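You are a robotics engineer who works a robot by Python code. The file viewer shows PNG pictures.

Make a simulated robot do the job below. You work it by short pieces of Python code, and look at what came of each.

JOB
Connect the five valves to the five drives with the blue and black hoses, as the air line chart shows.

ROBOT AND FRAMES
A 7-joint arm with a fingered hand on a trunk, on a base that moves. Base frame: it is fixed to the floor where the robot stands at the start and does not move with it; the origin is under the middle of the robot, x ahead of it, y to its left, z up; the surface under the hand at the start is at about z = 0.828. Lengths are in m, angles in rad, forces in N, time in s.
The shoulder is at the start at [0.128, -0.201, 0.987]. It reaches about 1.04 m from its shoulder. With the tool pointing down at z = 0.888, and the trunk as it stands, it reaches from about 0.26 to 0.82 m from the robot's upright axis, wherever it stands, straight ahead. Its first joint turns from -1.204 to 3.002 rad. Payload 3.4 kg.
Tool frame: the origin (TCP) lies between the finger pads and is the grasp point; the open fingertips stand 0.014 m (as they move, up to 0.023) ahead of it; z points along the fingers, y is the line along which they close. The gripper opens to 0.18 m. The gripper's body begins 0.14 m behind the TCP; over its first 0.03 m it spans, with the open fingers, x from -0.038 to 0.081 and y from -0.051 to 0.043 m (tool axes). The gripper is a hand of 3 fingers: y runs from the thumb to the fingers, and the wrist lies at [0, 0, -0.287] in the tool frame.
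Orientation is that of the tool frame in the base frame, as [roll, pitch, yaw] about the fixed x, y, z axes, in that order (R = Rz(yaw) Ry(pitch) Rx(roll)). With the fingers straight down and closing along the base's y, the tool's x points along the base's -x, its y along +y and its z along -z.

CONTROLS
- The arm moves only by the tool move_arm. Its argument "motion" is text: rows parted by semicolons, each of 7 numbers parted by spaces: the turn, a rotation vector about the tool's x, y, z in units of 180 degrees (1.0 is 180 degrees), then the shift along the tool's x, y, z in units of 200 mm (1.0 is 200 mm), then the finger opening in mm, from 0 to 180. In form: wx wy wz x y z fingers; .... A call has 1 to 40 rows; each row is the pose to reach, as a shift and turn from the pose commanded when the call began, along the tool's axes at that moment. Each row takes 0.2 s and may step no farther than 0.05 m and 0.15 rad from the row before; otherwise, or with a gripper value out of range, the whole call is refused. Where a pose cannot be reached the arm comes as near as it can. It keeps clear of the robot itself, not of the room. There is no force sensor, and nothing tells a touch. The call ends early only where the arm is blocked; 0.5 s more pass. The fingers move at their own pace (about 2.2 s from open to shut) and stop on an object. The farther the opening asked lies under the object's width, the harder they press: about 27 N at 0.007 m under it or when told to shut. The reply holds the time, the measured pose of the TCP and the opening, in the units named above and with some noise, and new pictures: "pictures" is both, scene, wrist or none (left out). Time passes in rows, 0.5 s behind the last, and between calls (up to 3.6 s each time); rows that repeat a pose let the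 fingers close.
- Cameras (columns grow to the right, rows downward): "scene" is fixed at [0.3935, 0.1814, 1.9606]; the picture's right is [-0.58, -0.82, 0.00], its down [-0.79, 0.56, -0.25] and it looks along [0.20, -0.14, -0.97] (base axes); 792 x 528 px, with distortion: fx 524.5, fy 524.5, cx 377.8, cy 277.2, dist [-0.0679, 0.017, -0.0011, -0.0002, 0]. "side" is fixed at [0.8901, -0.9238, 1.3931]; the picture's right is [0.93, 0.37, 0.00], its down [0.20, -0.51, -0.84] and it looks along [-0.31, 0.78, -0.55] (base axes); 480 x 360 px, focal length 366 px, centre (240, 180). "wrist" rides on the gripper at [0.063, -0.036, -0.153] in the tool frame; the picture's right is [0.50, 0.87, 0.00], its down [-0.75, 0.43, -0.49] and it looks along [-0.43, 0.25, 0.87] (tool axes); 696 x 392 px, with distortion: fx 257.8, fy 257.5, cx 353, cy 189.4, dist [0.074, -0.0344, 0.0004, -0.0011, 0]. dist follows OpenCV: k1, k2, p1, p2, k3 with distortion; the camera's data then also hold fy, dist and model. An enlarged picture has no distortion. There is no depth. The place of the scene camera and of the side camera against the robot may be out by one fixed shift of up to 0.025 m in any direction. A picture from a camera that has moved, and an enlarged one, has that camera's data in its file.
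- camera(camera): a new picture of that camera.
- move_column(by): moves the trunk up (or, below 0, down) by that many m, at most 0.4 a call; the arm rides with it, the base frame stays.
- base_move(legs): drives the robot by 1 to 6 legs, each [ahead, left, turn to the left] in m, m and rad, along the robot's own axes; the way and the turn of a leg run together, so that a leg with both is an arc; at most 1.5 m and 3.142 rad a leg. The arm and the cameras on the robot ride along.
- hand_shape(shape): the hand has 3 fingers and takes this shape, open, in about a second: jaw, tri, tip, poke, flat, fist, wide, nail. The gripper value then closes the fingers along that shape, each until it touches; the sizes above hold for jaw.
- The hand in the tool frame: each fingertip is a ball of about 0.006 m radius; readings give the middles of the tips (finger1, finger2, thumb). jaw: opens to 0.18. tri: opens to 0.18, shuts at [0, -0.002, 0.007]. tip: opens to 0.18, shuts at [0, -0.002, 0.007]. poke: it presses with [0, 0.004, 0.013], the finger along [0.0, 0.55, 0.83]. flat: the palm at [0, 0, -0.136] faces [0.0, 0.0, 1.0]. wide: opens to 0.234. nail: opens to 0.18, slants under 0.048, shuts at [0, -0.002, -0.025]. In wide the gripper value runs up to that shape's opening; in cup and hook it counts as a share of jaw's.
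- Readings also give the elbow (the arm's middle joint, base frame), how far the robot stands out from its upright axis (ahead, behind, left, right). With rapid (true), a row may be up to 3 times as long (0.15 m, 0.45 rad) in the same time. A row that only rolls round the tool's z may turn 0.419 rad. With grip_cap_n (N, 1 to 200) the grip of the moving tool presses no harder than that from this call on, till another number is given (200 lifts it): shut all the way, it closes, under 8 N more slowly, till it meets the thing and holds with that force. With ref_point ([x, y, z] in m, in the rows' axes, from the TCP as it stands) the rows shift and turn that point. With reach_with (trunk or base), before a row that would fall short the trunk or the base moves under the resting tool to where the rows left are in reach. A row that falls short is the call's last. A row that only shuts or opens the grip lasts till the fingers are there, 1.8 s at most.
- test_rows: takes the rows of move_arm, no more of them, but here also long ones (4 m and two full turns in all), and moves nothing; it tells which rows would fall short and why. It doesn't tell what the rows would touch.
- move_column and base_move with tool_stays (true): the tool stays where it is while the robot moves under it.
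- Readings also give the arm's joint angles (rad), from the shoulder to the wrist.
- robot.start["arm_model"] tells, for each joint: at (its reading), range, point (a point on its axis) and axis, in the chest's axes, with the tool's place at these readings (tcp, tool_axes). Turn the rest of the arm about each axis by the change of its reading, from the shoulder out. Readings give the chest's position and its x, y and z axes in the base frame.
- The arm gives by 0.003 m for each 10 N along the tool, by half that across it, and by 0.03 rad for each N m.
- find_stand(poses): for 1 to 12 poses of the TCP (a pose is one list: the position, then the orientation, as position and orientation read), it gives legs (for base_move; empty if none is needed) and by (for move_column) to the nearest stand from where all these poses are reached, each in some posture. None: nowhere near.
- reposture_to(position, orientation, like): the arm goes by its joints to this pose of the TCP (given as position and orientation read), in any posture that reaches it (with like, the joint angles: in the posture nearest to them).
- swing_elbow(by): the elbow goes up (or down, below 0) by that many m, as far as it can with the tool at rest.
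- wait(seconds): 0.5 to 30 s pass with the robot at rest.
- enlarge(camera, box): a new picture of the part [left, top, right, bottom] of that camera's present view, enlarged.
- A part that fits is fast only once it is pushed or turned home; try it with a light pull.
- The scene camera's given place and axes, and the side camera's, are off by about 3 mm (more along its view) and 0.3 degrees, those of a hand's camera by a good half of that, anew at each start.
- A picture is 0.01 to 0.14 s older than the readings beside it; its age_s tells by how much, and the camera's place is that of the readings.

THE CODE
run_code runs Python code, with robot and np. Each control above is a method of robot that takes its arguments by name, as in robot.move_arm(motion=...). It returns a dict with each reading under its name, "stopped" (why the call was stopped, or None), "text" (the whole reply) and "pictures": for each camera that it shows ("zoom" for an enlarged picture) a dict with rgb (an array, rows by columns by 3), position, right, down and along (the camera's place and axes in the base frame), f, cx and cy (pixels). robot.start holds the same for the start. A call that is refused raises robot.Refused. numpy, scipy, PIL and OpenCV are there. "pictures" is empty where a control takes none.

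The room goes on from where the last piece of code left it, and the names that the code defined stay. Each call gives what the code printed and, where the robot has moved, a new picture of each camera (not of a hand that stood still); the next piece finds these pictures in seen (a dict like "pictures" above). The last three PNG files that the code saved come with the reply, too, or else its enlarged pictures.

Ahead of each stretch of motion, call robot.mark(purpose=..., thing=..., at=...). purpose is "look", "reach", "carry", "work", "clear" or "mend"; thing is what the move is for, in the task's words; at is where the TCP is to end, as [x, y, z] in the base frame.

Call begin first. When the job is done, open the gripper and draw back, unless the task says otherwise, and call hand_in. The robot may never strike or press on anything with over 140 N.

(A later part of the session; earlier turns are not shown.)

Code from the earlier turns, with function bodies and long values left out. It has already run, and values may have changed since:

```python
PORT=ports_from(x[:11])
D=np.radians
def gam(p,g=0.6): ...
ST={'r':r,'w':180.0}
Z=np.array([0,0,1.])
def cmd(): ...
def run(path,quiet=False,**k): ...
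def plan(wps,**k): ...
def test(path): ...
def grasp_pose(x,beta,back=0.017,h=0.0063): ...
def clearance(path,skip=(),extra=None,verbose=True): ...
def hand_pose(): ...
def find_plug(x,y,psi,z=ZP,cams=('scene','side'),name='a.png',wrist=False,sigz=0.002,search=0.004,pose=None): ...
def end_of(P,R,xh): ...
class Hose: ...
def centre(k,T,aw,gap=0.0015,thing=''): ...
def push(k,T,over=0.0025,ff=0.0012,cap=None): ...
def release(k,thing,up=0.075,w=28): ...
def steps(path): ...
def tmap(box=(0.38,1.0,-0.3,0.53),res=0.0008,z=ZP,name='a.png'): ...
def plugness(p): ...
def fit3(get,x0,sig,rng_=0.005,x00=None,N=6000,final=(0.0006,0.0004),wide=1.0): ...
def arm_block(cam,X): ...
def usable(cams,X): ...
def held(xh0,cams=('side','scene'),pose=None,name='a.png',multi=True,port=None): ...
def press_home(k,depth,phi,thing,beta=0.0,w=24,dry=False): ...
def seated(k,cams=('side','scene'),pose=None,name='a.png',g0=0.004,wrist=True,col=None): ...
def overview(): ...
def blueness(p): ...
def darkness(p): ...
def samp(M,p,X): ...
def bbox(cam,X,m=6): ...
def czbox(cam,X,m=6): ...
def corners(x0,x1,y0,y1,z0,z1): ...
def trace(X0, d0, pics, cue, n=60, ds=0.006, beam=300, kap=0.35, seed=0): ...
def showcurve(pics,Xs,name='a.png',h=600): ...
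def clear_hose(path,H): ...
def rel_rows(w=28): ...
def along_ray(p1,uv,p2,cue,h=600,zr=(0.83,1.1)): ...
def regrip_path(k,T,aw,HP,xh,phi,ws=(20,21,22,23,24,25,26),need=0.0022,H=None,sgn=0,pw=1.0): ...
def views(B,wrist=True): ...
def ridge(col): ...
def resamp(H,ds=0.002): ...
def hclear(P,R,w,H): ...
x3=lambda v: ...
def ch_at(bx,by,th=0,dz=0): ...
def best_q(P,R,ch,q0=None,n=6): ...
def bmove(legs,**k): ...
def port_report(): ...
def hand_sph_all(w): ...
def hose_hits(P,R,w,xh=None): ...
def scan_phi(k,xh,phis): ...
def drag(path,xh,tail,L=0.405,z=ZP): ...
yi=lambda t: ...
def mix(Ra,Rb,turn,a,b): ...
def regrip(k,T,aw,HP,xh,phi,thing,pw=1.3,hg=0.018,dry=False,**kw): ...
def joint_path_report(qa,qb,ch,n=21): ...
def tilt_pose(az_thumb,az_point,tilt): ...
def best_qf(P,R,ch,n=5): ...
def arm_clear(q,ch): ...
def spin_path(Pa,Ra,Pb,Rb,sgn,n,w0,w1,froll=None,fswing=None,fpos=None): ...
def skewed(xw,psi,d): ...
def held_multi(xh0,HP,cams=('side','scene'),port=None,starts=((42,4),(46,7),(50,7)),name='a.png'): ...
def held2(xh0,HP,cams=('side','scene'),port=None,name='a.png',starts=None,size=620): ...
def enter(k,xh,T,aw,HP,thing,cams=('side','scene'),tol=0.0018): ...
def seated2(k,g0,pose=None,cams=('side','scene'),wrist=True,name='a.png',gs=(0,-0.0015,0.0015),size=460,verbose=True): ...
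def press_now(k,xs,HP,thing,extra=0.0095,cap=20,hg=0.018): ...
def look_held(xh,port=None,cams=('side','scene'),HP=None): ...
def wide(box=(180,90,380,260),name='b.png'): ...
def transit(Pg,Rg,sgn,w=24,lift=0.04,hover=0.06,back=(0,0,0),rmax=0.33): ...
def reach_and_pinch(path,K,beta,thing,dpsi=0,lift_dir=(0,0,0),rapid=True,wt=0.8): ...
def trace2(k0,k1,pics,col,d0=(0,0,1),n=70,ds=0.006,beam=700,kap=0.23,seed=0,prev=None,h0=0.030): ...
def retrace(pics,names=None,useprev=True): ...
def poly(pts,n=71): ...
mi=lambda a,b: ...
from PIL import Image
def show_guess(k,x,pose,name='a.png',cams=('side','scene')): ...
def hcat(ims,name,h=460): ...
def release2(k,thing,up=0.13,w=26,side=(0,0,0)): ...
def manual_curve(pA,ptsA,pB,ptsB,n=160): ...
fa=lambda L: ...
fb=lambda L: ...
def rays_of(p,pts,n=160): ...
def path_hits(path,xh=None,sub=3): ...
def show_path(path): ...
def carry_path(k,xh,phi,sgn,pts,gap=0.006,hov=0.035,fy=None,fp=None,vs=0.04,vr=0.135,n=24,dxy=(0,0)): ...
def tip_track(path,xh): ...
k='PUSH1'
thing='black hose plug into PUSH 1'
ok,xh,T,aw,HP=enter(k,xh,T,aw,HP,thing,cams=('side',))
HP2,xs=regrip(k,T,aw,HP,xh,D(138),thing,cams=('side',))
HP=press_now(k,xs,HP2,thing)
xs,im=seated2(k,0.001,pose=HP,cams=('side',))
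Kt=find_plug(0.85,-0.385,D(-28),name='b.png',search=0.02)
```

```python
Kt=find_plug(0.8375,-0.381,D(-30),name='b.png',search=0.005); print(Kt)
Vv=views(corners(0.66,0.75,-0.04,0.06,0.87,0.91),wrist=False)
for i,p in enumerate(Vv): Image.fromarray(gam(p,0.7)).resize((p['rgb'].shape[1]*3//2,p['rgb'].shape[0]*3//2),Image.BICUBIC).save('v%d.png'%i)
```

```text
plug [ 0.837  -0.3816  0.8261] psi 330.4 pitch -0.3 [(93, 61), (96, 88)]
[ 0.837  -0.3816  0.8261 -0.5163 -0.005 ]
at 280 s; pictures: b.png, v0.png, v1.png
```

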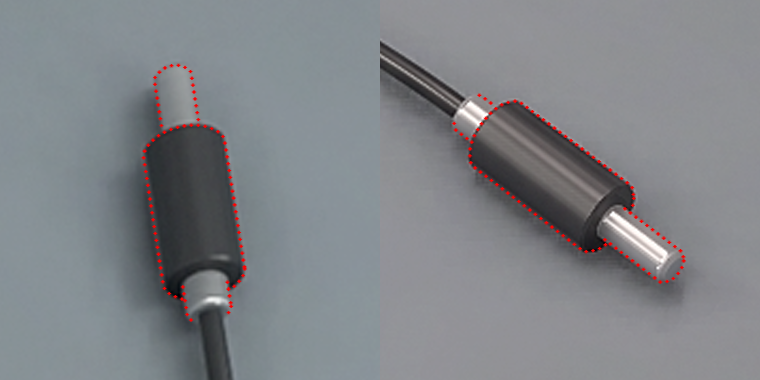

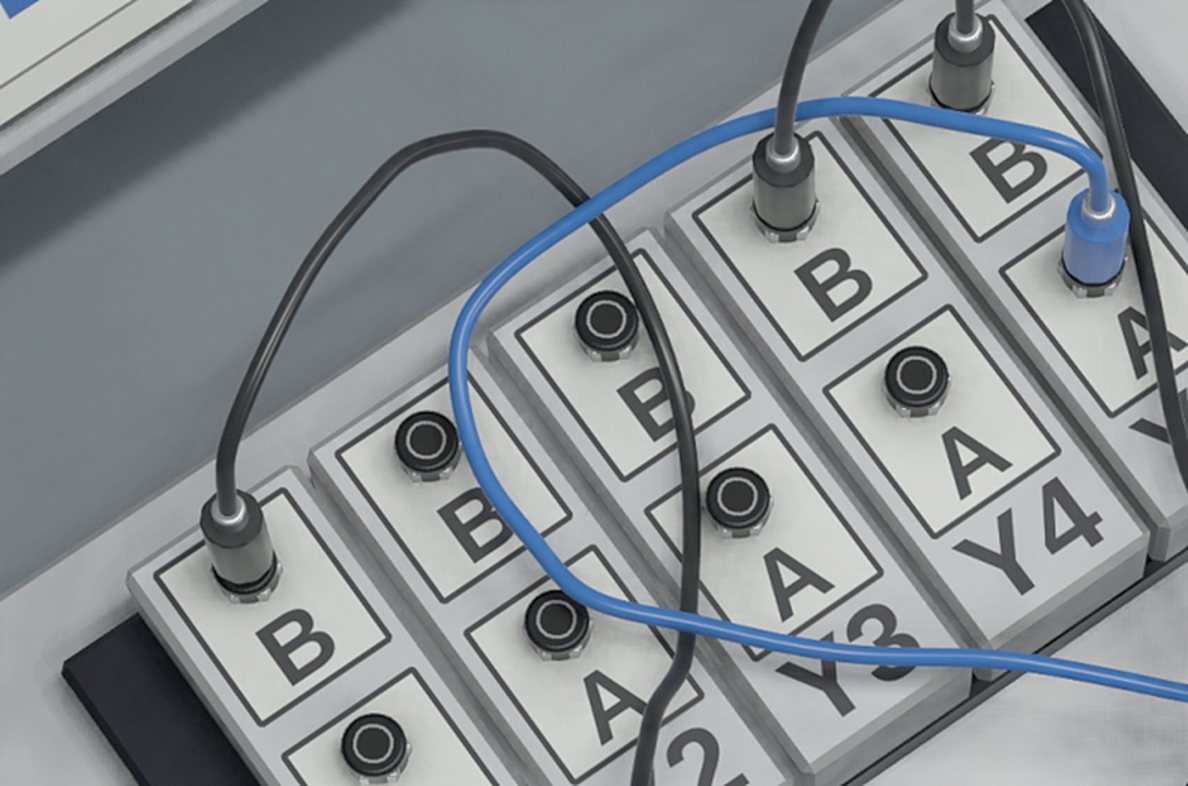

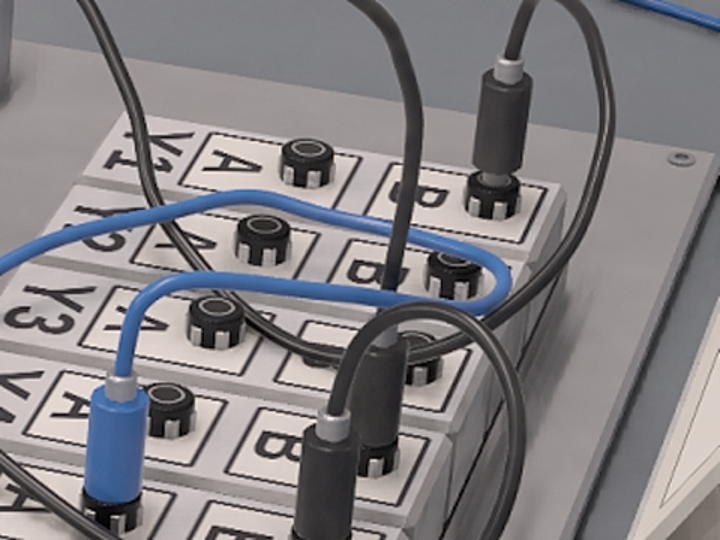

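```python
def rel_path(up=0.09,w=26,side=(0,0,0)):
    Pc,Rc=cmd()[:2]; Ph=hand_pose()[0]
    B=np.r_[Pc[:2],max(Pc[2],Ph[2])]
    E=B+Z*up+np.array(side,float)
    n=int(np.ceil(np.linalg.norm(E-B-Z*0.008)/0.045))
    path=[(B-Z*0.001,Rc,w),(B+Z*0.008,Rc,w)]
    for i in range(1,n+1):
        t=i/n
        path.append((B+Z*(0.008+(up-0.008)*t)+np.array(side,float)*t*t,Rc,w))
    return path
def from_end(p0,fn):
    old=ST['cmd'],ST['w']
    ST['cmd']=(np.array(p0[-1][0]),p0[-1][1]); ST['w']=p0[-1][2]
    try: return fn()
    finally: ST['cmd'],ST['w']=old
K=Kt; beta=D(47); Pg,Rg=grasp_pose(x3(K),beta)
p0=rel_path(0.085)
p1=from_end(p0,lambda:transit(Pg,Rg,+1,lift=0.04,hover=0.06))
show_path(p0+p1); path_hits(p0+p1); clearance(p1); test(p0+p1)
```

```text
roll 2.93 steps [0.0396 0.2971 0.0741]
0 [ 0.498 -0.179  0.893] az 138 tilt 0 26
1 [ 0.498 -0.179  0.902] az 138 tilt 0 26
2 [ 0.498 -0.179  0.94 ] az 138 tilt 0 26
3 [ 0.498 -0.179  0.979] az 138 tilt 0 26
4 [ 0.507 -0.184  0.996] az 133 tilt 1 25.8
5 [ 0.53  -0.198  1.002] az 122 tilt 4 25.7
6 [ 0.561 -0.217  1.002] az 105 tilt 8 25.5
7 [ 0.593 -0.236  0.999] az 89 tilt 13 25.3
8 [ 0.625 -0.255  0.994] az 73 tilt 17 25.2
9 [ 0.657 -0.274  0.986] az 55 tilt 21 25.0
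10 [ 0.689 -0.294  0.976] az 37 tilt 25 24.8
11 [ 0.721 -0.313  0.964] az 19 tilt 30 24.7
12 [ 0.753 -0.332  0.952] az 1 tilt 34 24.5
13 [ 0.785 -0.351  0.938] az 346 tilt 38 24.3
14 [ 0.809 -0.365  0.926] az 336 tilt 41 24.2
15 [ 0.823 -0.373  0.915] az 330 tilt 43 24.0
16 [ 0.823 -0.373  0.899] az 330 tilt 43 24.0
17 [ 0.823 -0.373  0.878] az 330 tilt 43 24.0
18 [ 0.823 -0.373  0.863] az 330 tilt 43 24.0
19 [ 0.823 -0.373  0.855] az 330 tilt 43 24
hose hits: []
clear mm: [('table', np.float64(18.2), 15), ('stand', np.float64(69.9), 10), ('chart', np.float64(71.2), 10), ('board', np.float64(78.3), 15), ('PUSH1', np.float64(79.2), 0)]
20 rows: every row is in reach
at 280 s; pictures: scene, wrist, side
```

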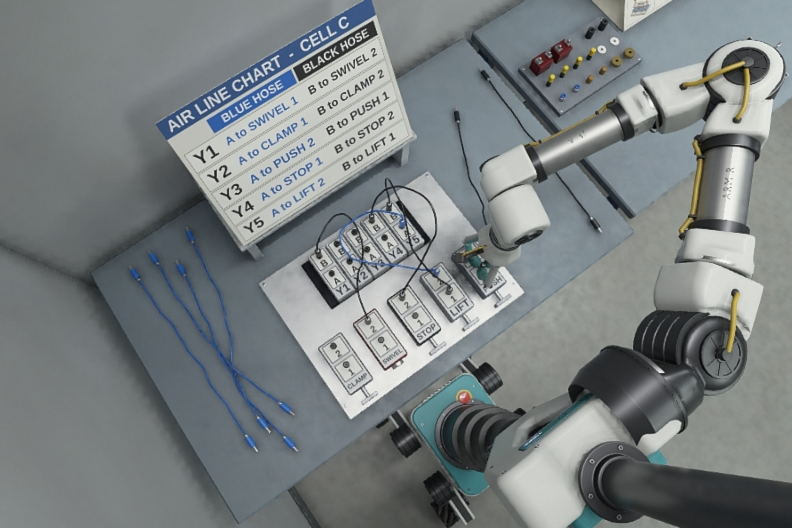

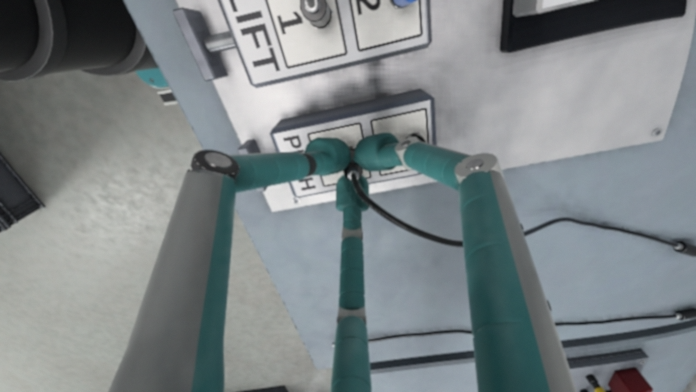

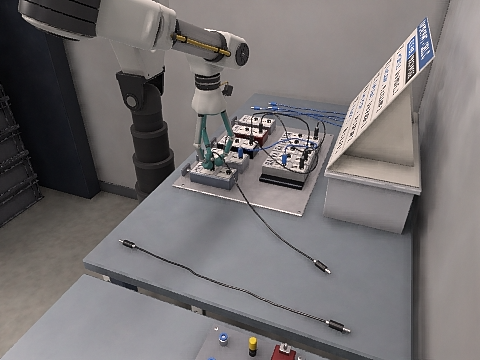

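```python
robot.mark(purpose='clear',thing='black hose plug in PUSH 1',at=list(map(float,p0[-1][0])))
run(p0,grip_cap_n=5)
res=reach_and_pinch(p1,K,beta,'free end of the black hose for Y3 B',lift_dir=(-0.007,0.004,0))
xh,T,aw,HP=res; print(xh,T,aw)
```

```text
t 281.7 pos [0.4975, -0.1777, 0.9781] ori [3.137, -0.006, 0.842] w 0.0259 stopped None
 tips [[0.0161, 0.0093, 0.0068], [-0.0157, 0.0091, 0.0063], [-0.001, -0.0188, 0.0073]] 
 q [2.009, 1.019, -2.058, 2.34, -1.515, 1.332, -1.14] elbow [0.4191, -0.5105, 1.3491] chest [0.1894, -0.0057, 1.2722]
 err mm [-0.2  0.9 -0.6] cam [-0.4  1.8 -0. ] rad [ 0.0014 -0.0074  0.003 ]
t 285.4 pos [0.8233, -0.3712, 0.8581] ori [-2.386, 0.006, -2.083] w 0.0226 stopped None
 tips [[0.0161, 0.0093, 0.0068], [-0.0156, 0.0084, 0.0085], [0.0003, -0.0185, 0.0073]] 
 q [1.618, 0.972, -2.011, 1.773, -2.489, 1.114, 1.71] elbow [0.4518, -0.5016, 1.2601] chest [0.1908, -0.0067, 1.2675]
 err mm [0.8 2.2 2.8] cam [0.8 2.8 1.1] rad [ 0.0027 -0.0074  0.0041]
plug [ 0.8361 -0.3814  0.8265] psi 331.2 pitch -0.0 [(67, 46)]
wrist - fixed [-0.8617  0.2016] 0.7370170407125411
t 286.9 pos [0.8344, -0.3801, 0.8345] ori [-2.387, -0.003, -2.084] w 0.0164 stopped None
 tips [[0.0107, 0.0043, 0.0061], [-0.0108, 0.0042, 0.0057], [-0.0001, -0.0103, 0.0056]] 
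 q [1.573, 0.949, -2.009, 1.703, -2.506, 1.07, 1.705] elbow [0.4575, -0.4966, 1.2502] chest [0.1905, -0.0066, 1.2675]
 err mm [ 1.1 -0.3 -0.9] cam [1.2 2.5 0.3] rad [-0.0046 -0.0021 -0.0033]
span 0.0215
t 288.2 pos [0.8263, -0.3763, 0.86] ori [-2.387, -0.001, -2.084] w 0.0159 stopped None
 tips [[0.0107, 0.0043, 0.0061], [-0.0102, 0.0042, 0.0059], [0.0003, -0.0091, 0.0057]] 
 q [1.611, 0.984, -1.991, 1.768, -2.482, 1.117, 1.679] elbow [0.4478, -0.503, 1.2591] chest [0.1907, -0.0068, 1.2675]
 err mm [-0.  -0.5 -1.1] cam [ 0.2  0.4 -1.6] rad [-0.0029 -0.0031 -0.0033]
in hand M [1.4 5.  6.4] beta 44.4 side -0.3 back 15.0 shift [0.1 0.  0.5] ['side', 'scene'] [(35, 26), (56, 39), (29, 7)] 
 tip [ 0.8512 -0.3915  0.8505] axis [ 0.8728 -0.4863 -0.0413]
[ 0.0014  0.005   0.0064  0.7749 -0.0049  0.015 ] [ 0.8512 -0.3915  0.8505] [ 0.8728 -0.4863 -0.0413]
at 288 s; pictures: scene, wrist, side, c.png, a.png
```

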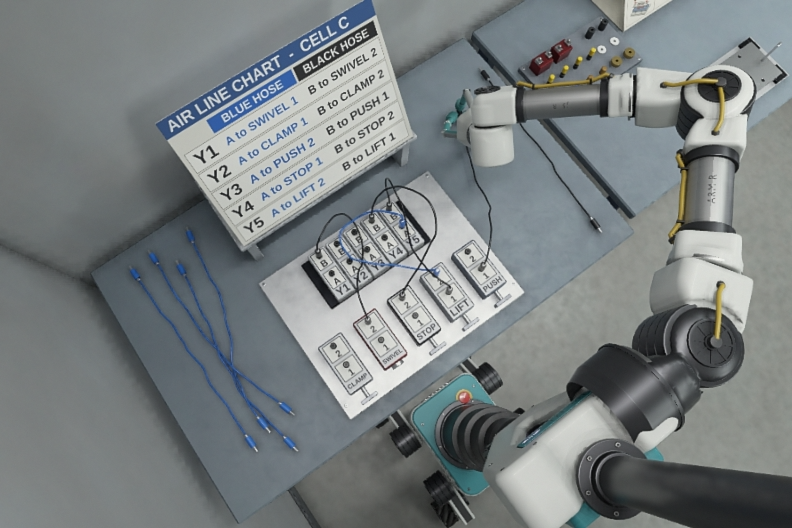

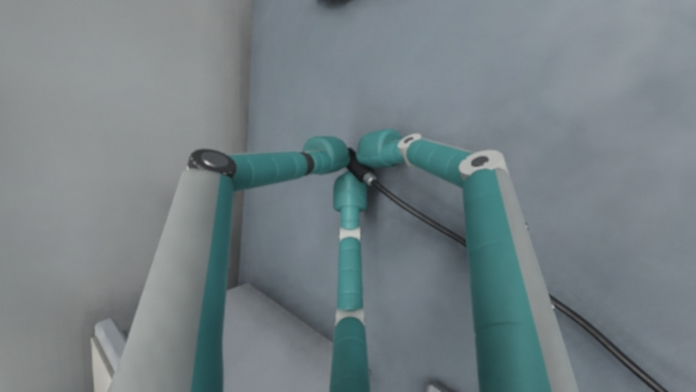

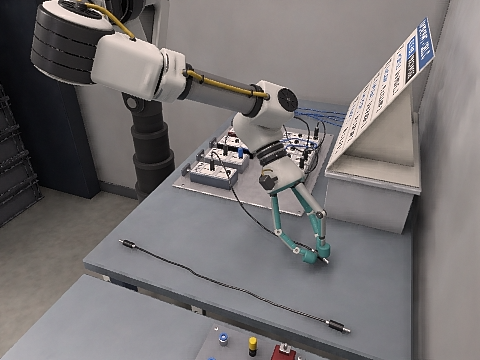

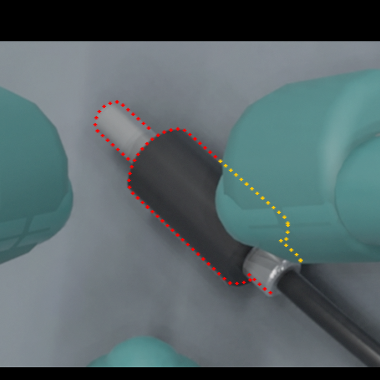

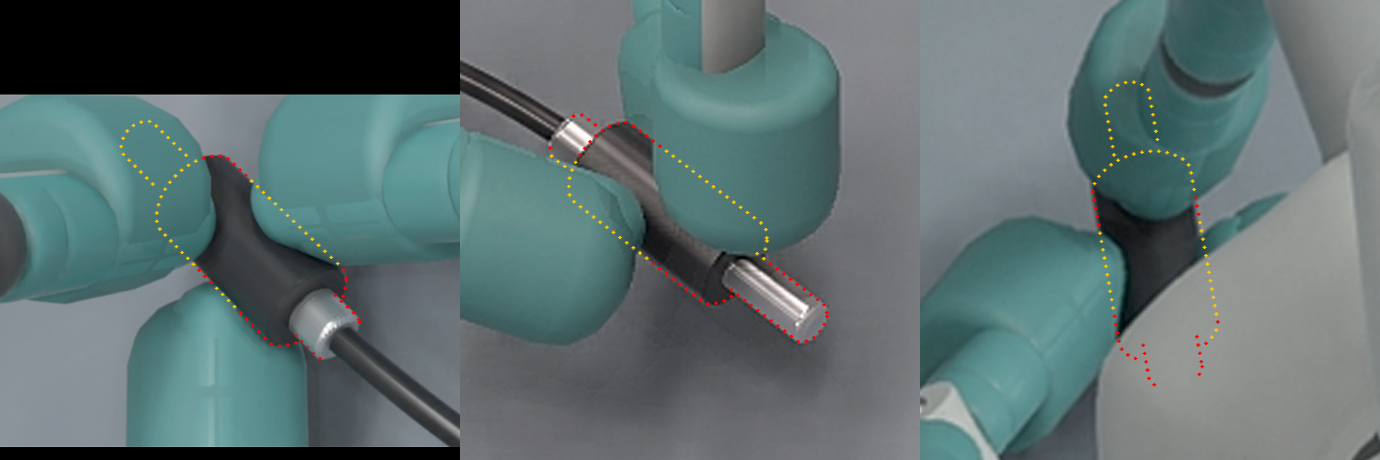

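```python
scan_phi('Y3B',xh,[90,105,120,135,150,165,180])
```

```text
90 [('Y1B', -12), ('Y2B', 3)] slant {'b1': (1, 'thd'), 'k1': (-6, 'thm')} hover {'k1': (-5, 'thm')} upright {'b1': (-6, 'f1t'), 'k1': (-2, 'f1t')} q 0.13
105 [('Y2B', 6), ('Y1B', 12)] slant {'b1': (3, 'thd'), 'k1': (-3, 'f1m')} hover {} upright {'b1': (-6, 'f1t'), 'k1': (-3, 'f1t')} q 0.22
120 [('Y2A', 12), ('Y2B', 14)] slant {'b1': (2, 'thm'), 'k1': (0, 'plug')} hover {} upright {'b1': (-6, 'f1t'), 'k1': (-6, 'f1d')} q 0.28
135 [('Y2A', 8), ('Y4B', 21)] slant {'b1': (2, 'thm'), 'k1': (0, 'plug')} hover {} upright {'b1': (-5, 'f1t'), 'k1': (-3, 'f1d')} q 0.35
150 [('Y2A', 12), ('Y3A', 12)] slant {'k1': (-7, 'thp')} hover {} upright {'b1': (-3, 'f1t'), 'k1': (-4, 'f1m'), 'k3': (-6, 'f2m')} q 0.42
165 [('Y3A', 5), ('Y4B', 9)] slant {'k1': (0, 'plug')} hover {} upright {'b1': (-3, 'f2d'), 'k1': (-7, 'f1m'), 'k3': (1, 'f2m')} q 0.5
180 [('Y3A', 3), ('Y4B', 4)] slant {'k1': (0, 'plug')} hover {} upright {'b1': (-5, 'f2t'), 'k1': (-5, 'f1m')} q 0.37
at 288 s; pictures: none, as the robot has not moved
```

```python
k='Y3B'; thing='black hose plug into Y3 B'
fy=lambda t:np.interp(t,[0,0.15,0.45,0.62,0.95,1],[0,0.03,0.27,0.5,1,1])
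fp=lambda t:np.interp(t,[0,0.42,0.62,0.97,1],[0,0,0.25,1,1])
path,Pi,Ri=carry_path(k,xh,D(122),+1,[(0.818,-0.345,0.98),(0.785,-0.26,1.11),(0.73,-0.15,1.175),(0.705,-0.05,1.155),(0.71,0.005,1.06)],hov=0.045,fy=fy,fp=fp,n=32,vs=0.045)
show_path(path); path_hits(path,xh); clearance(path,skip=(k,)); test(path)
Rt=np.array(PORT['PUSH1'])+Z*0.03
print([round(float(np.linalg.norm(end_of(P,R,xh)[0]-Rt)),3) for P,R,w in path])
```

```text
turn 151 steps [[0.0221 0.0154 0.0105]
 [0.0409 0.0302 0.0206]
 [0.0426 0.0489 0.0333]
 [0.0449 0.1008 0.0688]
 [0.0426 0.1175 0.0802]
 [0.0448 0.1259 0.0858]
 [0.0423 0.1234 0.0837]
 [0.0409 0.1301 0.0896]
 [0.0305 0.1271 0.0923]
 [0.0266 0.1348 0.094 ]
 [0.0233 0.1281 0.0845]
 [0.0236 0.1349 0.0846]
 [0.023  0.128  0.0776]
 [0.0236 0.1344 0.0836]
 [0.0201 0.1279 0.0836]
 [0.019  0.1348 0.0873]
 [0.0159 0.1281 0.0815]
 [0.0166 0.1348 0.0849]
 [0.0177 0.1281 0.0808]
 [0.0208 0.1348 0.086 ]
 [0.0205 0.1281 0.0834]
 [0.0208 0.1348 0.0903]
 [0.0193 0.1348 0.0935]
 [0.0177 0.1281 0.0923]
 [0.0189 0.1346 0.1013]
 [0.0209 0.1223 0.1006]
 [0.032  0.0883 0.0801]
 [0.0359 0.0199 0.0189]
 [0.0206 0.001  0.001 ]]
0 [ 0.826 -0.372  0.883] az 332 tilt 43 9.0
1 [ 0.823 -0.363  0.923] az 333 tilt 43 9.0
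2 [ 0.82  -0.35   0.963] az 336 tilt 43 9.0
3 [ 0.814 -0.333  1.004] az 342 tilt 43 9.0
4 [ 0.807 -0.313  1.041] az 349 tilt 43 9.0
5 [ 0.797 -0.288  1.077] az 356 tilt 43 9.0
6 [ 0.785 -0.261  1.107] az 3 tilt 43 9.0
7 [ 0.771 -0.233  1.133] az 10 tilt 41 9.0
8 [ 0.759 -0.211  1.151] az 17 tilt 37 9.0
9 [ 0.748 -0.19   1.163] az 23 tilt 33 9.0
10 [ 0.739 -0.17   1.171] az 30 tilt 30 9.0
11 [ 0.73  -0.149  1.174] az 37 tilt 26 9.0
12 [ 0.723 -0.127  1.173] az 43 tilt 23 9.0
13 [ 0.716 -0.104  1.17 ] az 49 tilt 19 9.0
14 [ 0.711 -0.085  1.166] az 55 tilt 14 9.0
15 [ 0.707 -0.067  1.161] az 61 tilt 9 9.0
16 [ 0.706 -0.053  1.155] az 67 tilt 4 9.0
17 [ 0.705 -0.039  1.146] az 73 tilt 1 9.0
18 [ 0.706 -0.027  1.133] az 79 tilt 5 9.0
19 [ 0.707 -0.015  1.116] az 85 tilt 10 9.0
20 [ 0.708 -0.005  1.098] az 90 tilt 15 9.0
21 [0.709 0.001 1.078] az 96 tilt 20 9.0
22 [0.71  0.004 1.059] az 102 tilt 24 9.0
23 [0.711 0.005 1.042] az 108 tilt 29 9.0
24 [0.712 0.005 1.023] az 114 tilt 34 9.0
25 [0.713 0.005 1.002] az 119 tilt 39 9.0
26 [0.715 0.004 0.97 ] az 122 tilt 43 9.0
27 [0.716 0.003 0.934] az 122 tilt 44 9.0
28 [0.716 0.003 0.913] az 122 tilt 44 9
hose hits: []
clear mm: [('valves', np.float64(25.3), 28), ('Y2A', np.float64(27.9), 28), ('Y2B', np.float64(28.2), 28), ('Y4B', np.float64(28.3), 28), ('Y3A', np.float64(35.4), 28)]
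29 rows: every row is in reach

[0.366, 0.359, 0.354, 0.351, 0.349, 0.348, 0.348, 0.348, 0.349, 0.35, 0.35, 0.349, 0.347, 0.345, 0.345, 0.345, 0.346, 0.346, 0.344, 0.34, 0.335, 0.33, 0.323, 0.317, 0.311, 0.305, 0.296, 0.288, 0.286]
at 288 s; pictures: scene, wrist, side
```

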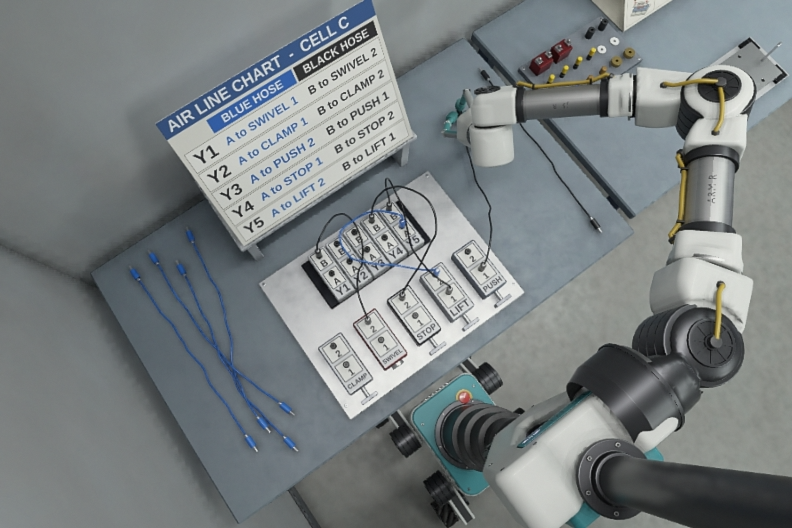

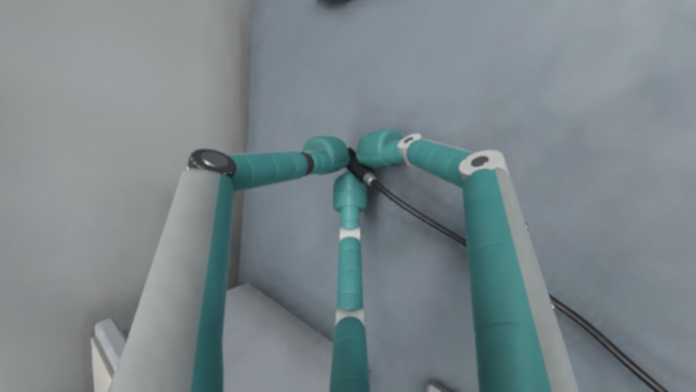

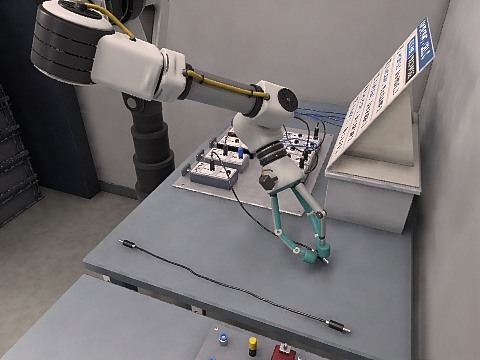

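```python
robot.mark(purpose='carry',thing=thing,at=list(map(float,Pi)))
run(path)
xh,T,aw,HP=look_held(xh,k); print(T-PORT[k],aw)
wide()
```

```text
t 294.6 pos [0.7156, 0.0033, 0.9124] ori [2.363, -0.007, 0.556] w 0.0155 stopped None
 tips [[0.0101, 0.0046, 0.0057], [-0.0094, 0.0049, 0.0062], [0.0004, -0.0078, 0.0054]] 
 q [1.789, -0.159, -2.182, 1.388, -1.712, 1.616, -0.6] elbow [0.5795, -0.1122, 1.3293] chest [0.1896, -0.002, 1.2745]
 err mm [-0.3 -0.1 -1.1] cam [ 0.9  1.7 -1.3] rad [-0.002  -0.0037 -0.0074]
rings [('Y1A', [0.6, 0.2]), ('Y2B', [0.5, -0.1]), ('Y4A', [0.2, 0.2]), ('STOP1', [0.7, 0.9])] 
 corr [-0.3 -0.  -0.1] [-0.0002  0.0013  0.0026] res 0.3
in hand M [1.2 5.9 6.5] beta 45.7 side 0.7 back 16.2 shift [-0.3 -0.2  0.8] ['side'] [(28, 24), (62, 41)] 
 tip [ 0.7214 -0.0023  0.8824] axis [ 0.0052  0.0255 -0.9997]
57 [1.1 6.  6.8] beta 45.6 side 0.7 back 16.2 [-0.2 -0.2  0.6] [(28, 25), (63, 40)] [ 0.7214 -0.0025  0.8823] [ 0.007  0.025 -1.   ]
55 [1.1 6.  6.8] beta 45.7 side 0.8 back 16.2 [-0.2 -0.2  0.6] [(28, 24), (63, 39)] [ 0.7214 -0.0025  0.8823] [ 0.006  0.026 -1.   ]
51 [1.1 6.  6.8] beta 45.6 side 0.7 back 16.2 [-0.2 -0.2  0.6] [(27, 22), (63, 38)] [ 0.7214 -0.0025  0.8823] [ 0.006  0.025 -1.   ]
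[0.0001 0.0001 0.0039] [ 0.0066  0.0246 -0.9997]
at 295 s; pictures: scene, wrist, side, a.png, b.png
```

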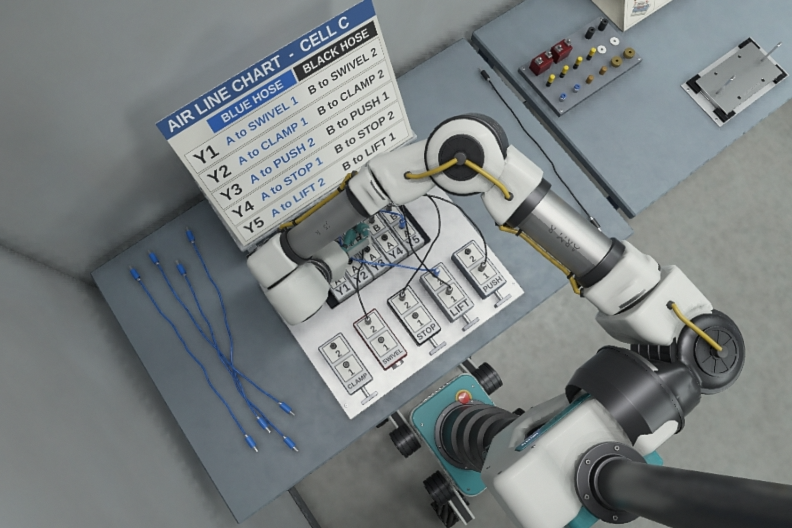

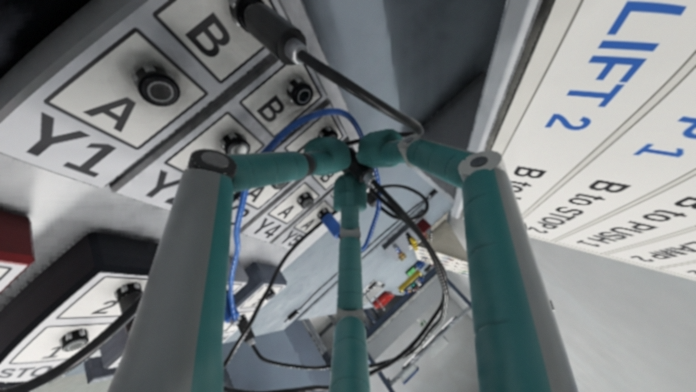

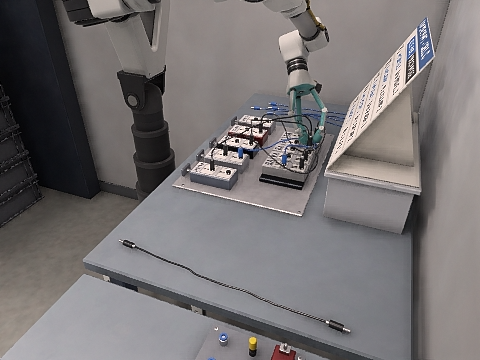

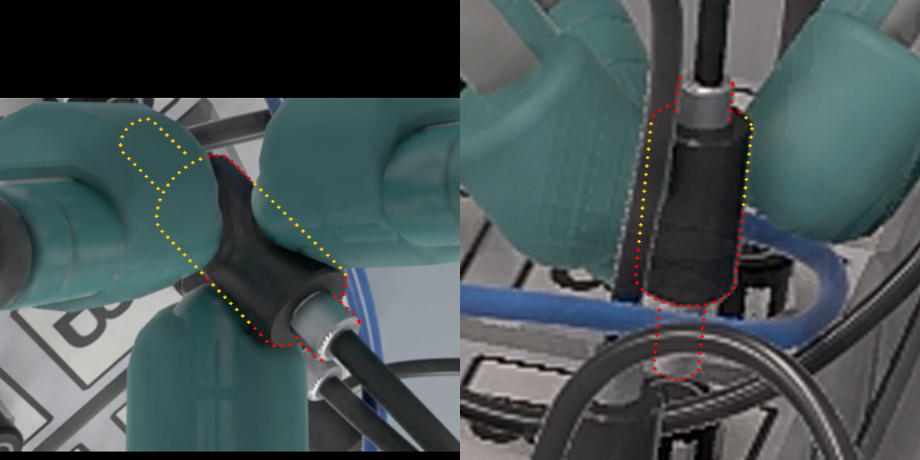

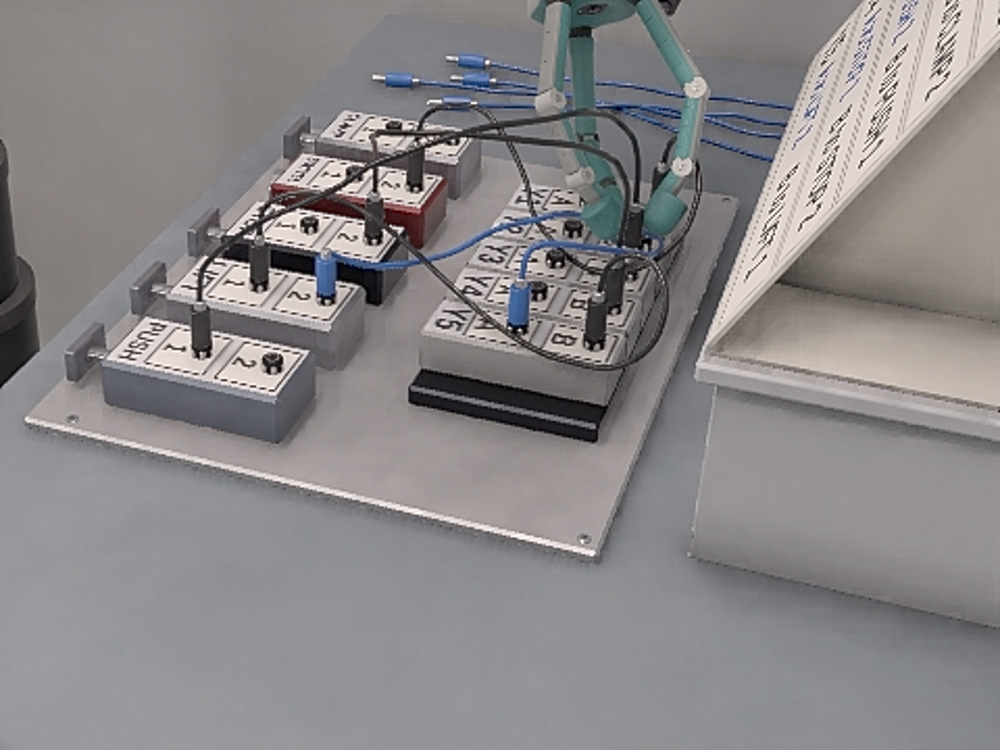

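```python
ok,xh,T,aw,HP=enter(k,xh,T,aw,HP,thing,cams=('side',))
print(ok,T-PORT[k],aw)
```

```text
t 296.1 pos [0.7151, 0.004, 0.9005] ori [2.363, -0.009, 0.557] w 0.0144 stopped None
 tips [[0.0101, 0.0046, 0.0057], [-0.0094, 0.0049, 0.0062], [-0.0006, -0.0071, 0.005]] 
 q [1.768, -0.166, -2.194, 1.374, -1.724, 1.606, -0.593] elbow [0.5811, -0.1089, 1.3195] chest [0.1887, -0.0004, 1.2746]
 err mm [-0.1 -0.3  0.9] cam [1.6 0.6 0.9] rad [-0.0009 -0.0054 -0.0064]
rings [('Y1A', [0.7, 0.4]), ('Y2B', [0.5, 0.3]), ('Y3A', [0.5, 0.8]), ('Y4A', [0.3, 1.1]), ('STOP1', [1.3, 1.5])] 
 corr [-0.4 -0.1  0.3] [-0.0008  0.0009  0.0028] res 0.3
in hand M [1.  6.4 6.4] beta 47.8 side 1.3 back 15.5 shift [-0.2 -0.2  0.9] ['side'] [(28, 24), (41, 31)] 
 tip [ 0.721  -0.0013  0.8721] axis [-0.0038  0.0638 -0.998 ]
48 [0.8 6.9 6.8] beta 48.0 side 1.6 back 15.8 [ 0.  -0.1  0.5] [(27, 23), (40, 29)] [ 0.7212 -0.0016  0.872 ] [-0.001  0.068 -0.998]
47 [0.8 6.9 6.8] beta 47.6 side 1.4 back 15.8 [ 0.  -0.1  0.5] [(28, 23), (41, 29)] [ 0.7212 -0.0018  0.872 ] [-0.     0.061 -0.998]
46 [0.8 6.9 6.8] beta 47.9 side 1.6 back 15.9 [ 0.1 -0.1  0.4] [(27, 22), (40, 29)] [ 0.7213 -0.0017  0.872 ] [ 0.     0.067 -0.998]
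after push [-0.163   0.9815 -6.412 ] off [ 0.1921 -0.0401  1.3542]
True [-0.0002  0.001  -0.0064] [-0.0013  0.0679 -0.9977]
at 296 s; pictures: scene, wrist, side, b.png
```

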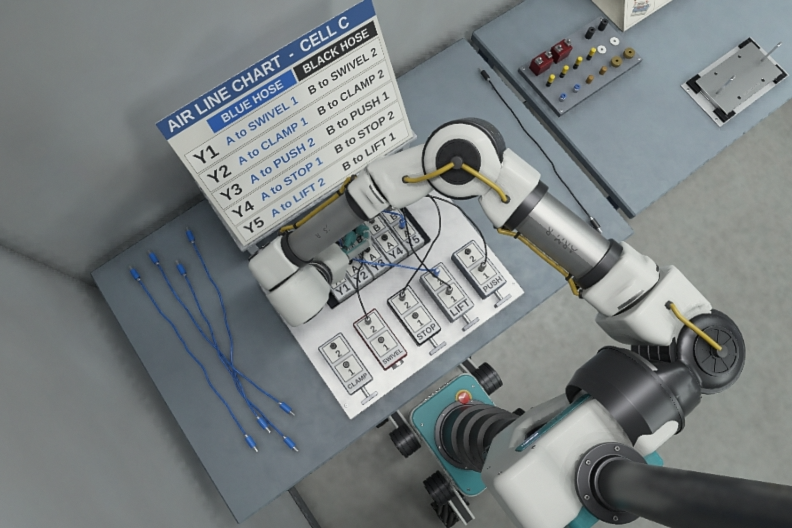

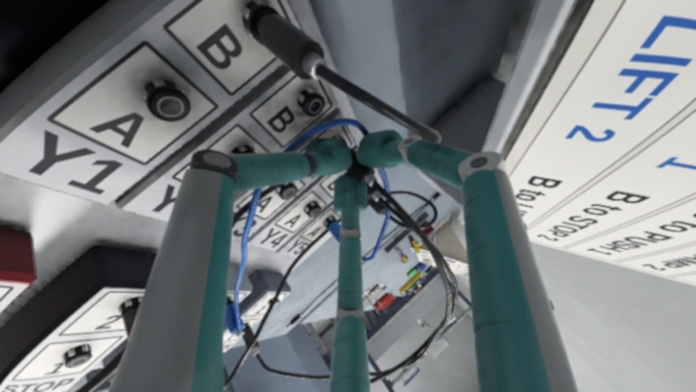

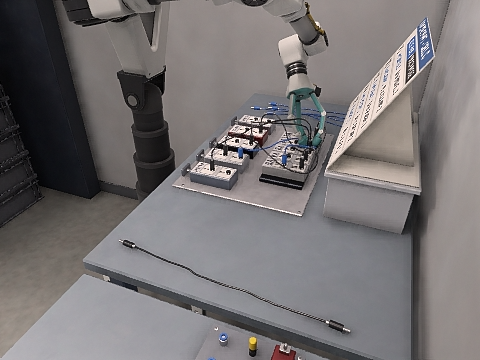

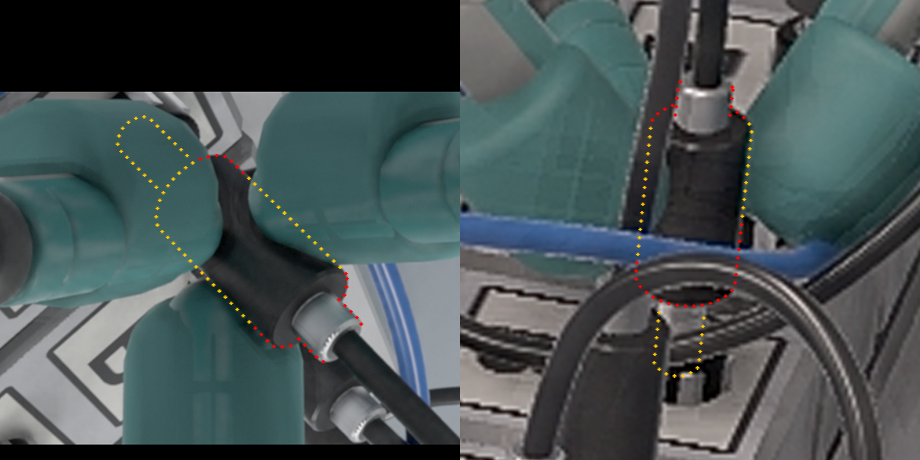

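```python
HP2,xs=regrip(k,T,aw,HP,xh,D(125),thing,cams=('side','scene'))
print(HP2,xs)
```

```text
w 23 plug clear [1.5 1.9 2.4 3.  3.7 4.4 5.1]
clear mm: [('valves', np.float64(7.9), 0), ('Y4B', np.float64(10.6), 6), ('Y2A', np.float64(13.2), 0), ('stand', np.float64(15.0), 6), ('Y2B', np.float64(16.2), 0)]
7 rows: every row is in reach

[{'b1': (-1, 'thm'), 'k1': (-2, 'f1m')}, {'b1': (2, 'f1t'), 'k1': (-4, 'f1m')}, {'b1': (2, 'f1t'), 'k1': (-4, 'f1d')}, {'b1': (0, 'f1t'), 'k1': (-5, 'f1d')}]
t 298.1 pos [0.7215, -0.0033, 0.9101] ori [-3.135, 0.001, 0.616] w 0.0221 stopped None
 tips [[0.0164, 0.0091, 0.0075], [-0.0161, 0.0091, 0.0066], [-0.0008, -0.0187, 0.0076]] 
 q [1.693, 0.379, -1.922, 1.449, -1.435, 1.272, -1.148] elbow [0.5766, -0.3134, 1.2999] chest [0.1897, -0.0044, 1.2739]
 err mm [ 0.2 -0.7  0.3] cam [ 1.6 -0.1  0.8] rad [0.0048 0.0046 0.0051]
rings [('Y2A', [0.2, 1.6]), ('Y1A', [0.3, 1.5]), ('Y4A', [0.0, 1.6]), ('PUSH2', [-0.8, 1.2])] 
 corr [-0.1 -1.5 -0. ] [ 0.0013 -0.001   0.0016] res 0.2
off target [ 0.5755 -1.6374  0.4128]
Y3B gap mm 6.1 tilt [-0.029  0.057] off [ 0.2 -0.1] ['side', 'scene'] [(54, 42), (50, 34), (58, 41)] others [(104, np.float64(6.1)), (103, np.float64(6.1)), (95, np.float64(6.1)), (77, np.float64(5.9))]
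(array([ 0.7219, -0.0043,  0.9102]), array([[ 0.8153,  0.5791, -0.0036],
       [ 0.5791, -0.8152,  0.0061],
       [ 0.0006, -0.007 , -1.    ]])) [ 0.0061 -0.0291  0.0567  0.0002 -0.0001]
at 298 s; pictures: scene, wrist, side, a.png
```

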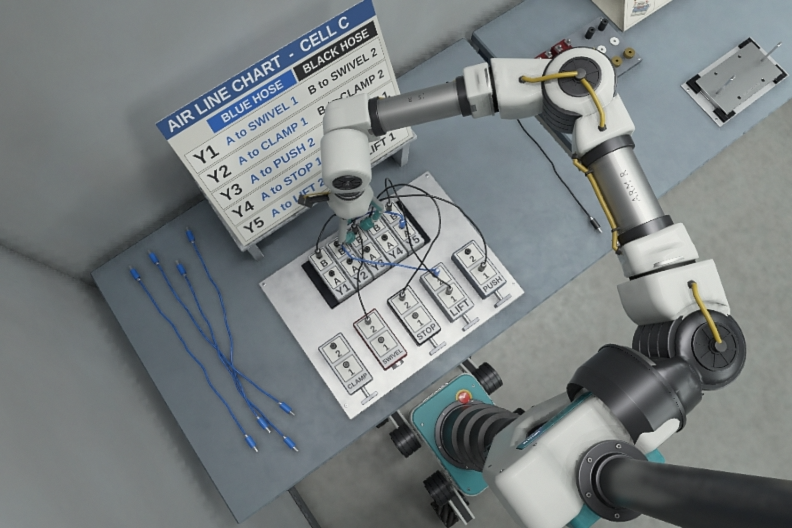

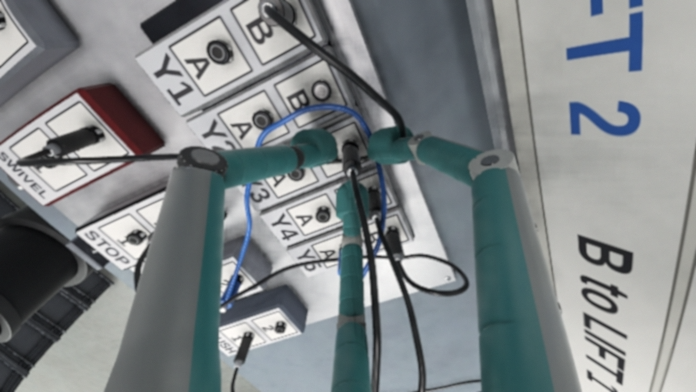

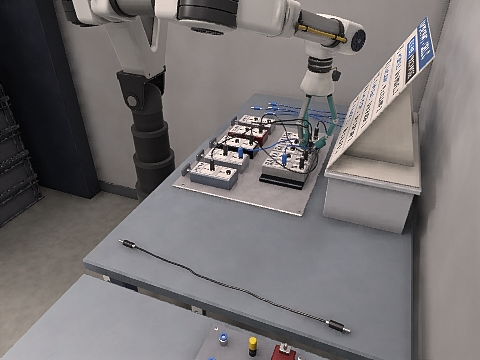

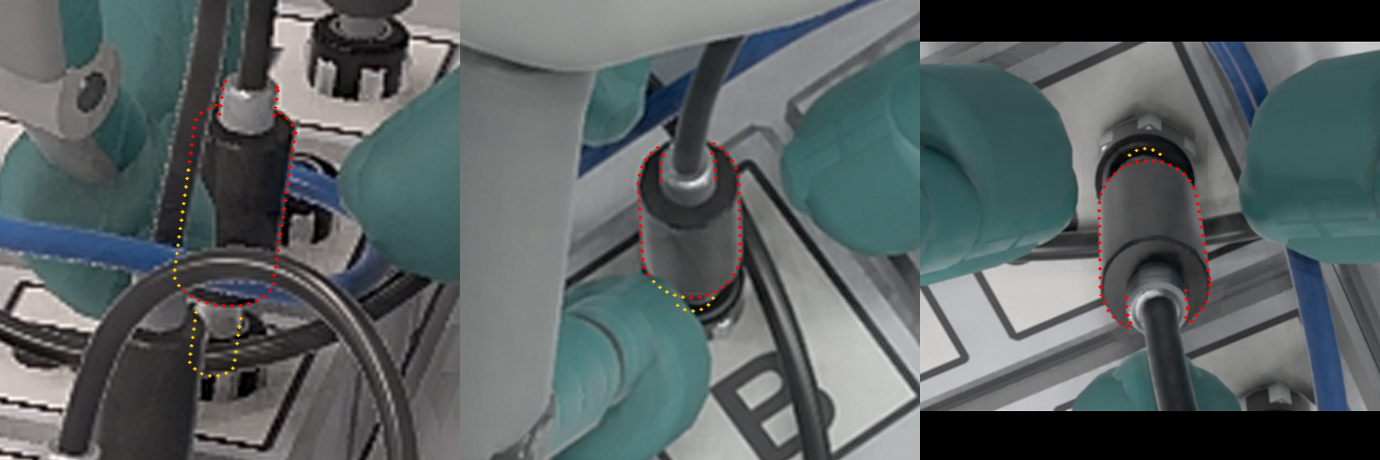

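```python
HP=press_now(k,xs,HP2,thing)
xs,im=seated2(k,0.001,pose=HP,cams=('side','scene'))
```

```text
t 300.3 pos [0.7206, -0.0004, 0.9001] ori [3.137, 0.003, 0.619] w 0.0099 stopped None
 tips [[0.0078, 0.0039, 0.0065], [-0.0108, 0.0067, 0.0061], [-0.0005, -0.0076, 0.0048]] 
 q [1.677, 0.361, -1.927, 1.431, -1.447, 1.265, -1.143] elbow [0.5773, -0.3075, 1.293] chest [0.1879, -0.0032, 1.2741]
 err mm [-0.1  1.4  5.5] cam [-0.1  1.9  5.9] rad [-0.0055 -0.0002  0.0014]
rings [('Y2A', [-0.7, 0.3]), ('Y1A', [-0.7, 0.2]), ('Y4A', [-0.7, 0.3]), ('STOP1', [-1.0, -0.0]), ('PUSH2', [-0.8, -0.0])] 
 corr [ 0.7 -0.2  0.1] [ 0.0002 -0.0012 -0.0006] res 0.3
arm gave mm [0.6531 0.9491 5.9437] went down 9.657874552128298
Y3B gap mm -0.1 tilt [-0.033  0.038] off [0.3 0.2] ['side', 'scene'] [(26, 21), (24, 17), (24, 19)] others [(52, np.float64(-0.1)), (51, np.float64(0.0)), (49, np.float64(-0.1)), (45, np.float64(-0.1))]
at 300 s; pictures: scene, wrist, side, a.png
```

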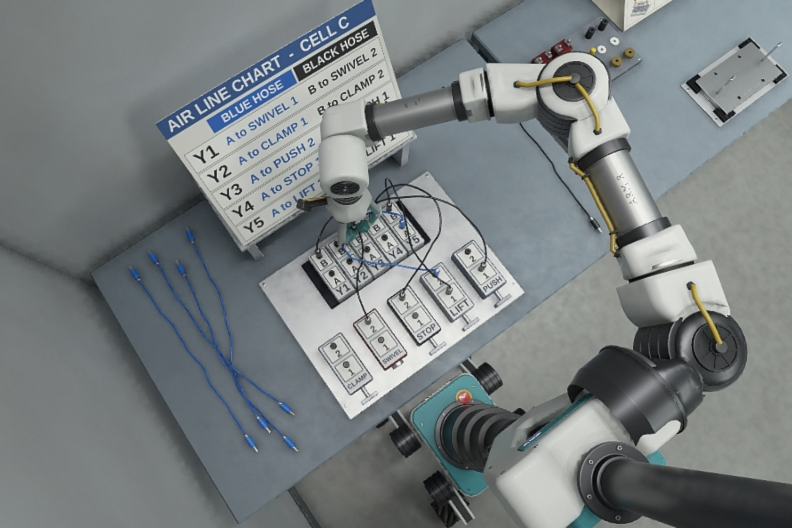

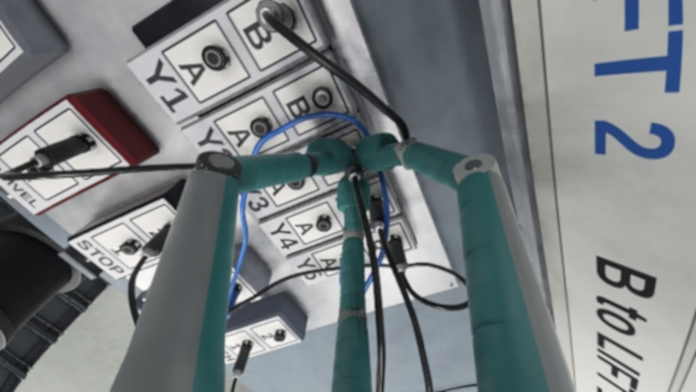

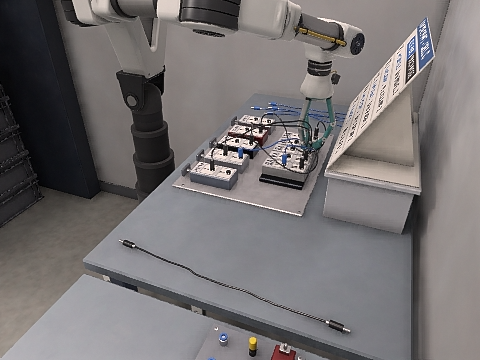

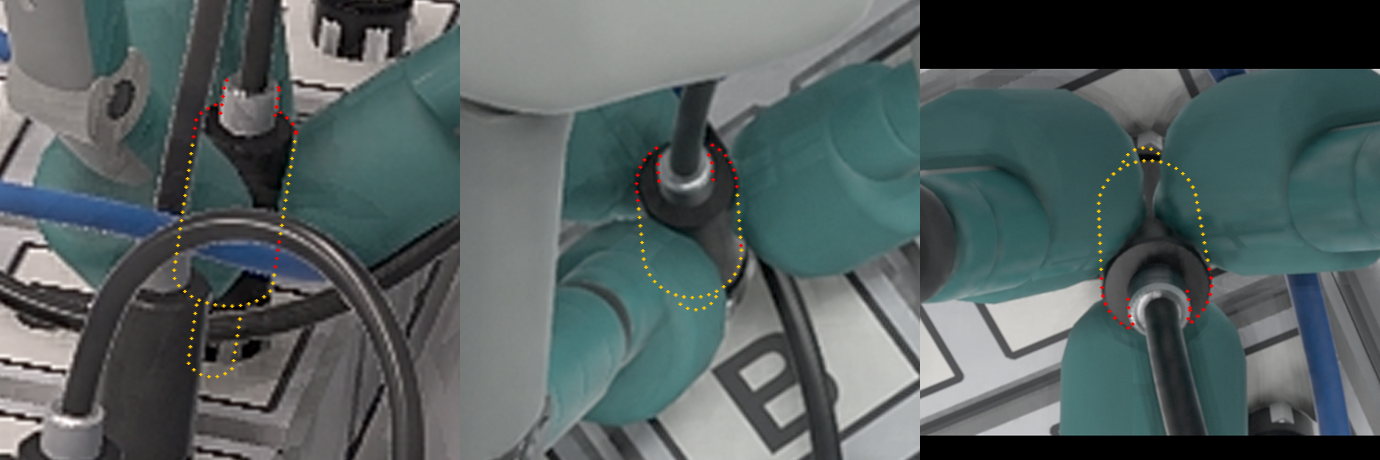

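```python
xs1,im=seated2('Y1B',0.004,pose=HP,cams=('side','scene'),wrist=False)
phi=D(125); Ru=cmd()[1]
p0=rel_path(0.088,w=25,side=(-0.006,0.009,0))
Pt=np.array(PORT['Y1B'])+Z*(0.004+0.018+0.007)
p1=from_end(p0,lambda:plan([(p0[-1][0]+np.array([-0.012,0.022,0.004]),Ru,25),(Pt+np.array([-0.003,0.004,0.08]),Ru,24),(Pt+Z*0.03,Ru,23),(Pt,Ru,23)],vs=0.035))
show_path(p0+p1); path_hits(p0+p1); clearance(p1,skip=('Y1B',)); test(p0+p1)
```

```text
Y1B gap mm 4.4 tilt [-0.013  0.027] off [-0.  -0.1] ['side', 'scene'] [(70, 57), (52, 45)] others [(96, np.float64(4.4)), (95, np.float64(4.4)), (95, np.float64(4.4)), (93, np.float64(4.4))]
0 [ 0.721 -0.002  0.899] az 125 tilt 0 25
1 [ 0.721 -0.002  0.908] az 125 tilt 0 25
2 [0.719 0.    0.948] az 125 tilt 0 25
3 [0.715 0.007 0.988] az 125 tilt 0 25
code199:10: RuntimeWarning: invalid value encountered in arccos
  for i,(P,R,w) in enumerate(path): print(i,np.round(P,3),'az %.0f tilt %.0f'%(np.degrees(thumb_az(R))%360,np.degrees(np.arccos(-R[2,2]))),round(w,1))
4 [0.711 0.02  0.99 ] az 125 tilt nan 25.0
5 [0.71  0.042 0.99 ] az 125 tilt nan 24.8
6 [0.713 0.068 0.985] az 125 tilt nan 24.3
7 [0.717 0.085 0.969] az 125 tilt nan 23.8
8 [0.72  0.09  0.944] az 125 tilt nan 23.1
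9 [0.721 0.09  0.92 ] az 125 tilt nan 23.0
10 [0.721 0.089 0.907] az 125 tilt 0 23
hose hits: [(np.float64(0.3), {'b1': (-6, 'f1t'), 'k1': (-5, 'f1m')}), (np.float64(0.7), {'b1': (-7, 'f1t'), 'k1': (-4, 'f1d')}), (np.float64(1.0), {'b1': (-6, 'f1t'), 'k1': (-4, 'f1d')}), (np.float64(1.3), {'b1': (-6, 'f1t'), 'k1': (-5, 'f1d')}), (np.float64(1.7), {'b1': (-3, 'f1t'), 'k1': (-7, 'f1d')}), (np.float64(2.0), {'b1': (-1, 'f1t'), 'k1': (-6, 'f1d')}), (np.float64(2.3), {'k1': (1, 'f1d')})]
clear mm: [('stand', np.float64(14.5), 6), ('chart', np.float64(18.5), 6), ('valves', np.float64(24.6), 6), ('Y2B', np.float64(26.9), 6), ('Y1A', np.float64(34.5), 6)]
11 rows: every row is in reach
at 300 s; pictures: scene, wrist, side, a.png
```

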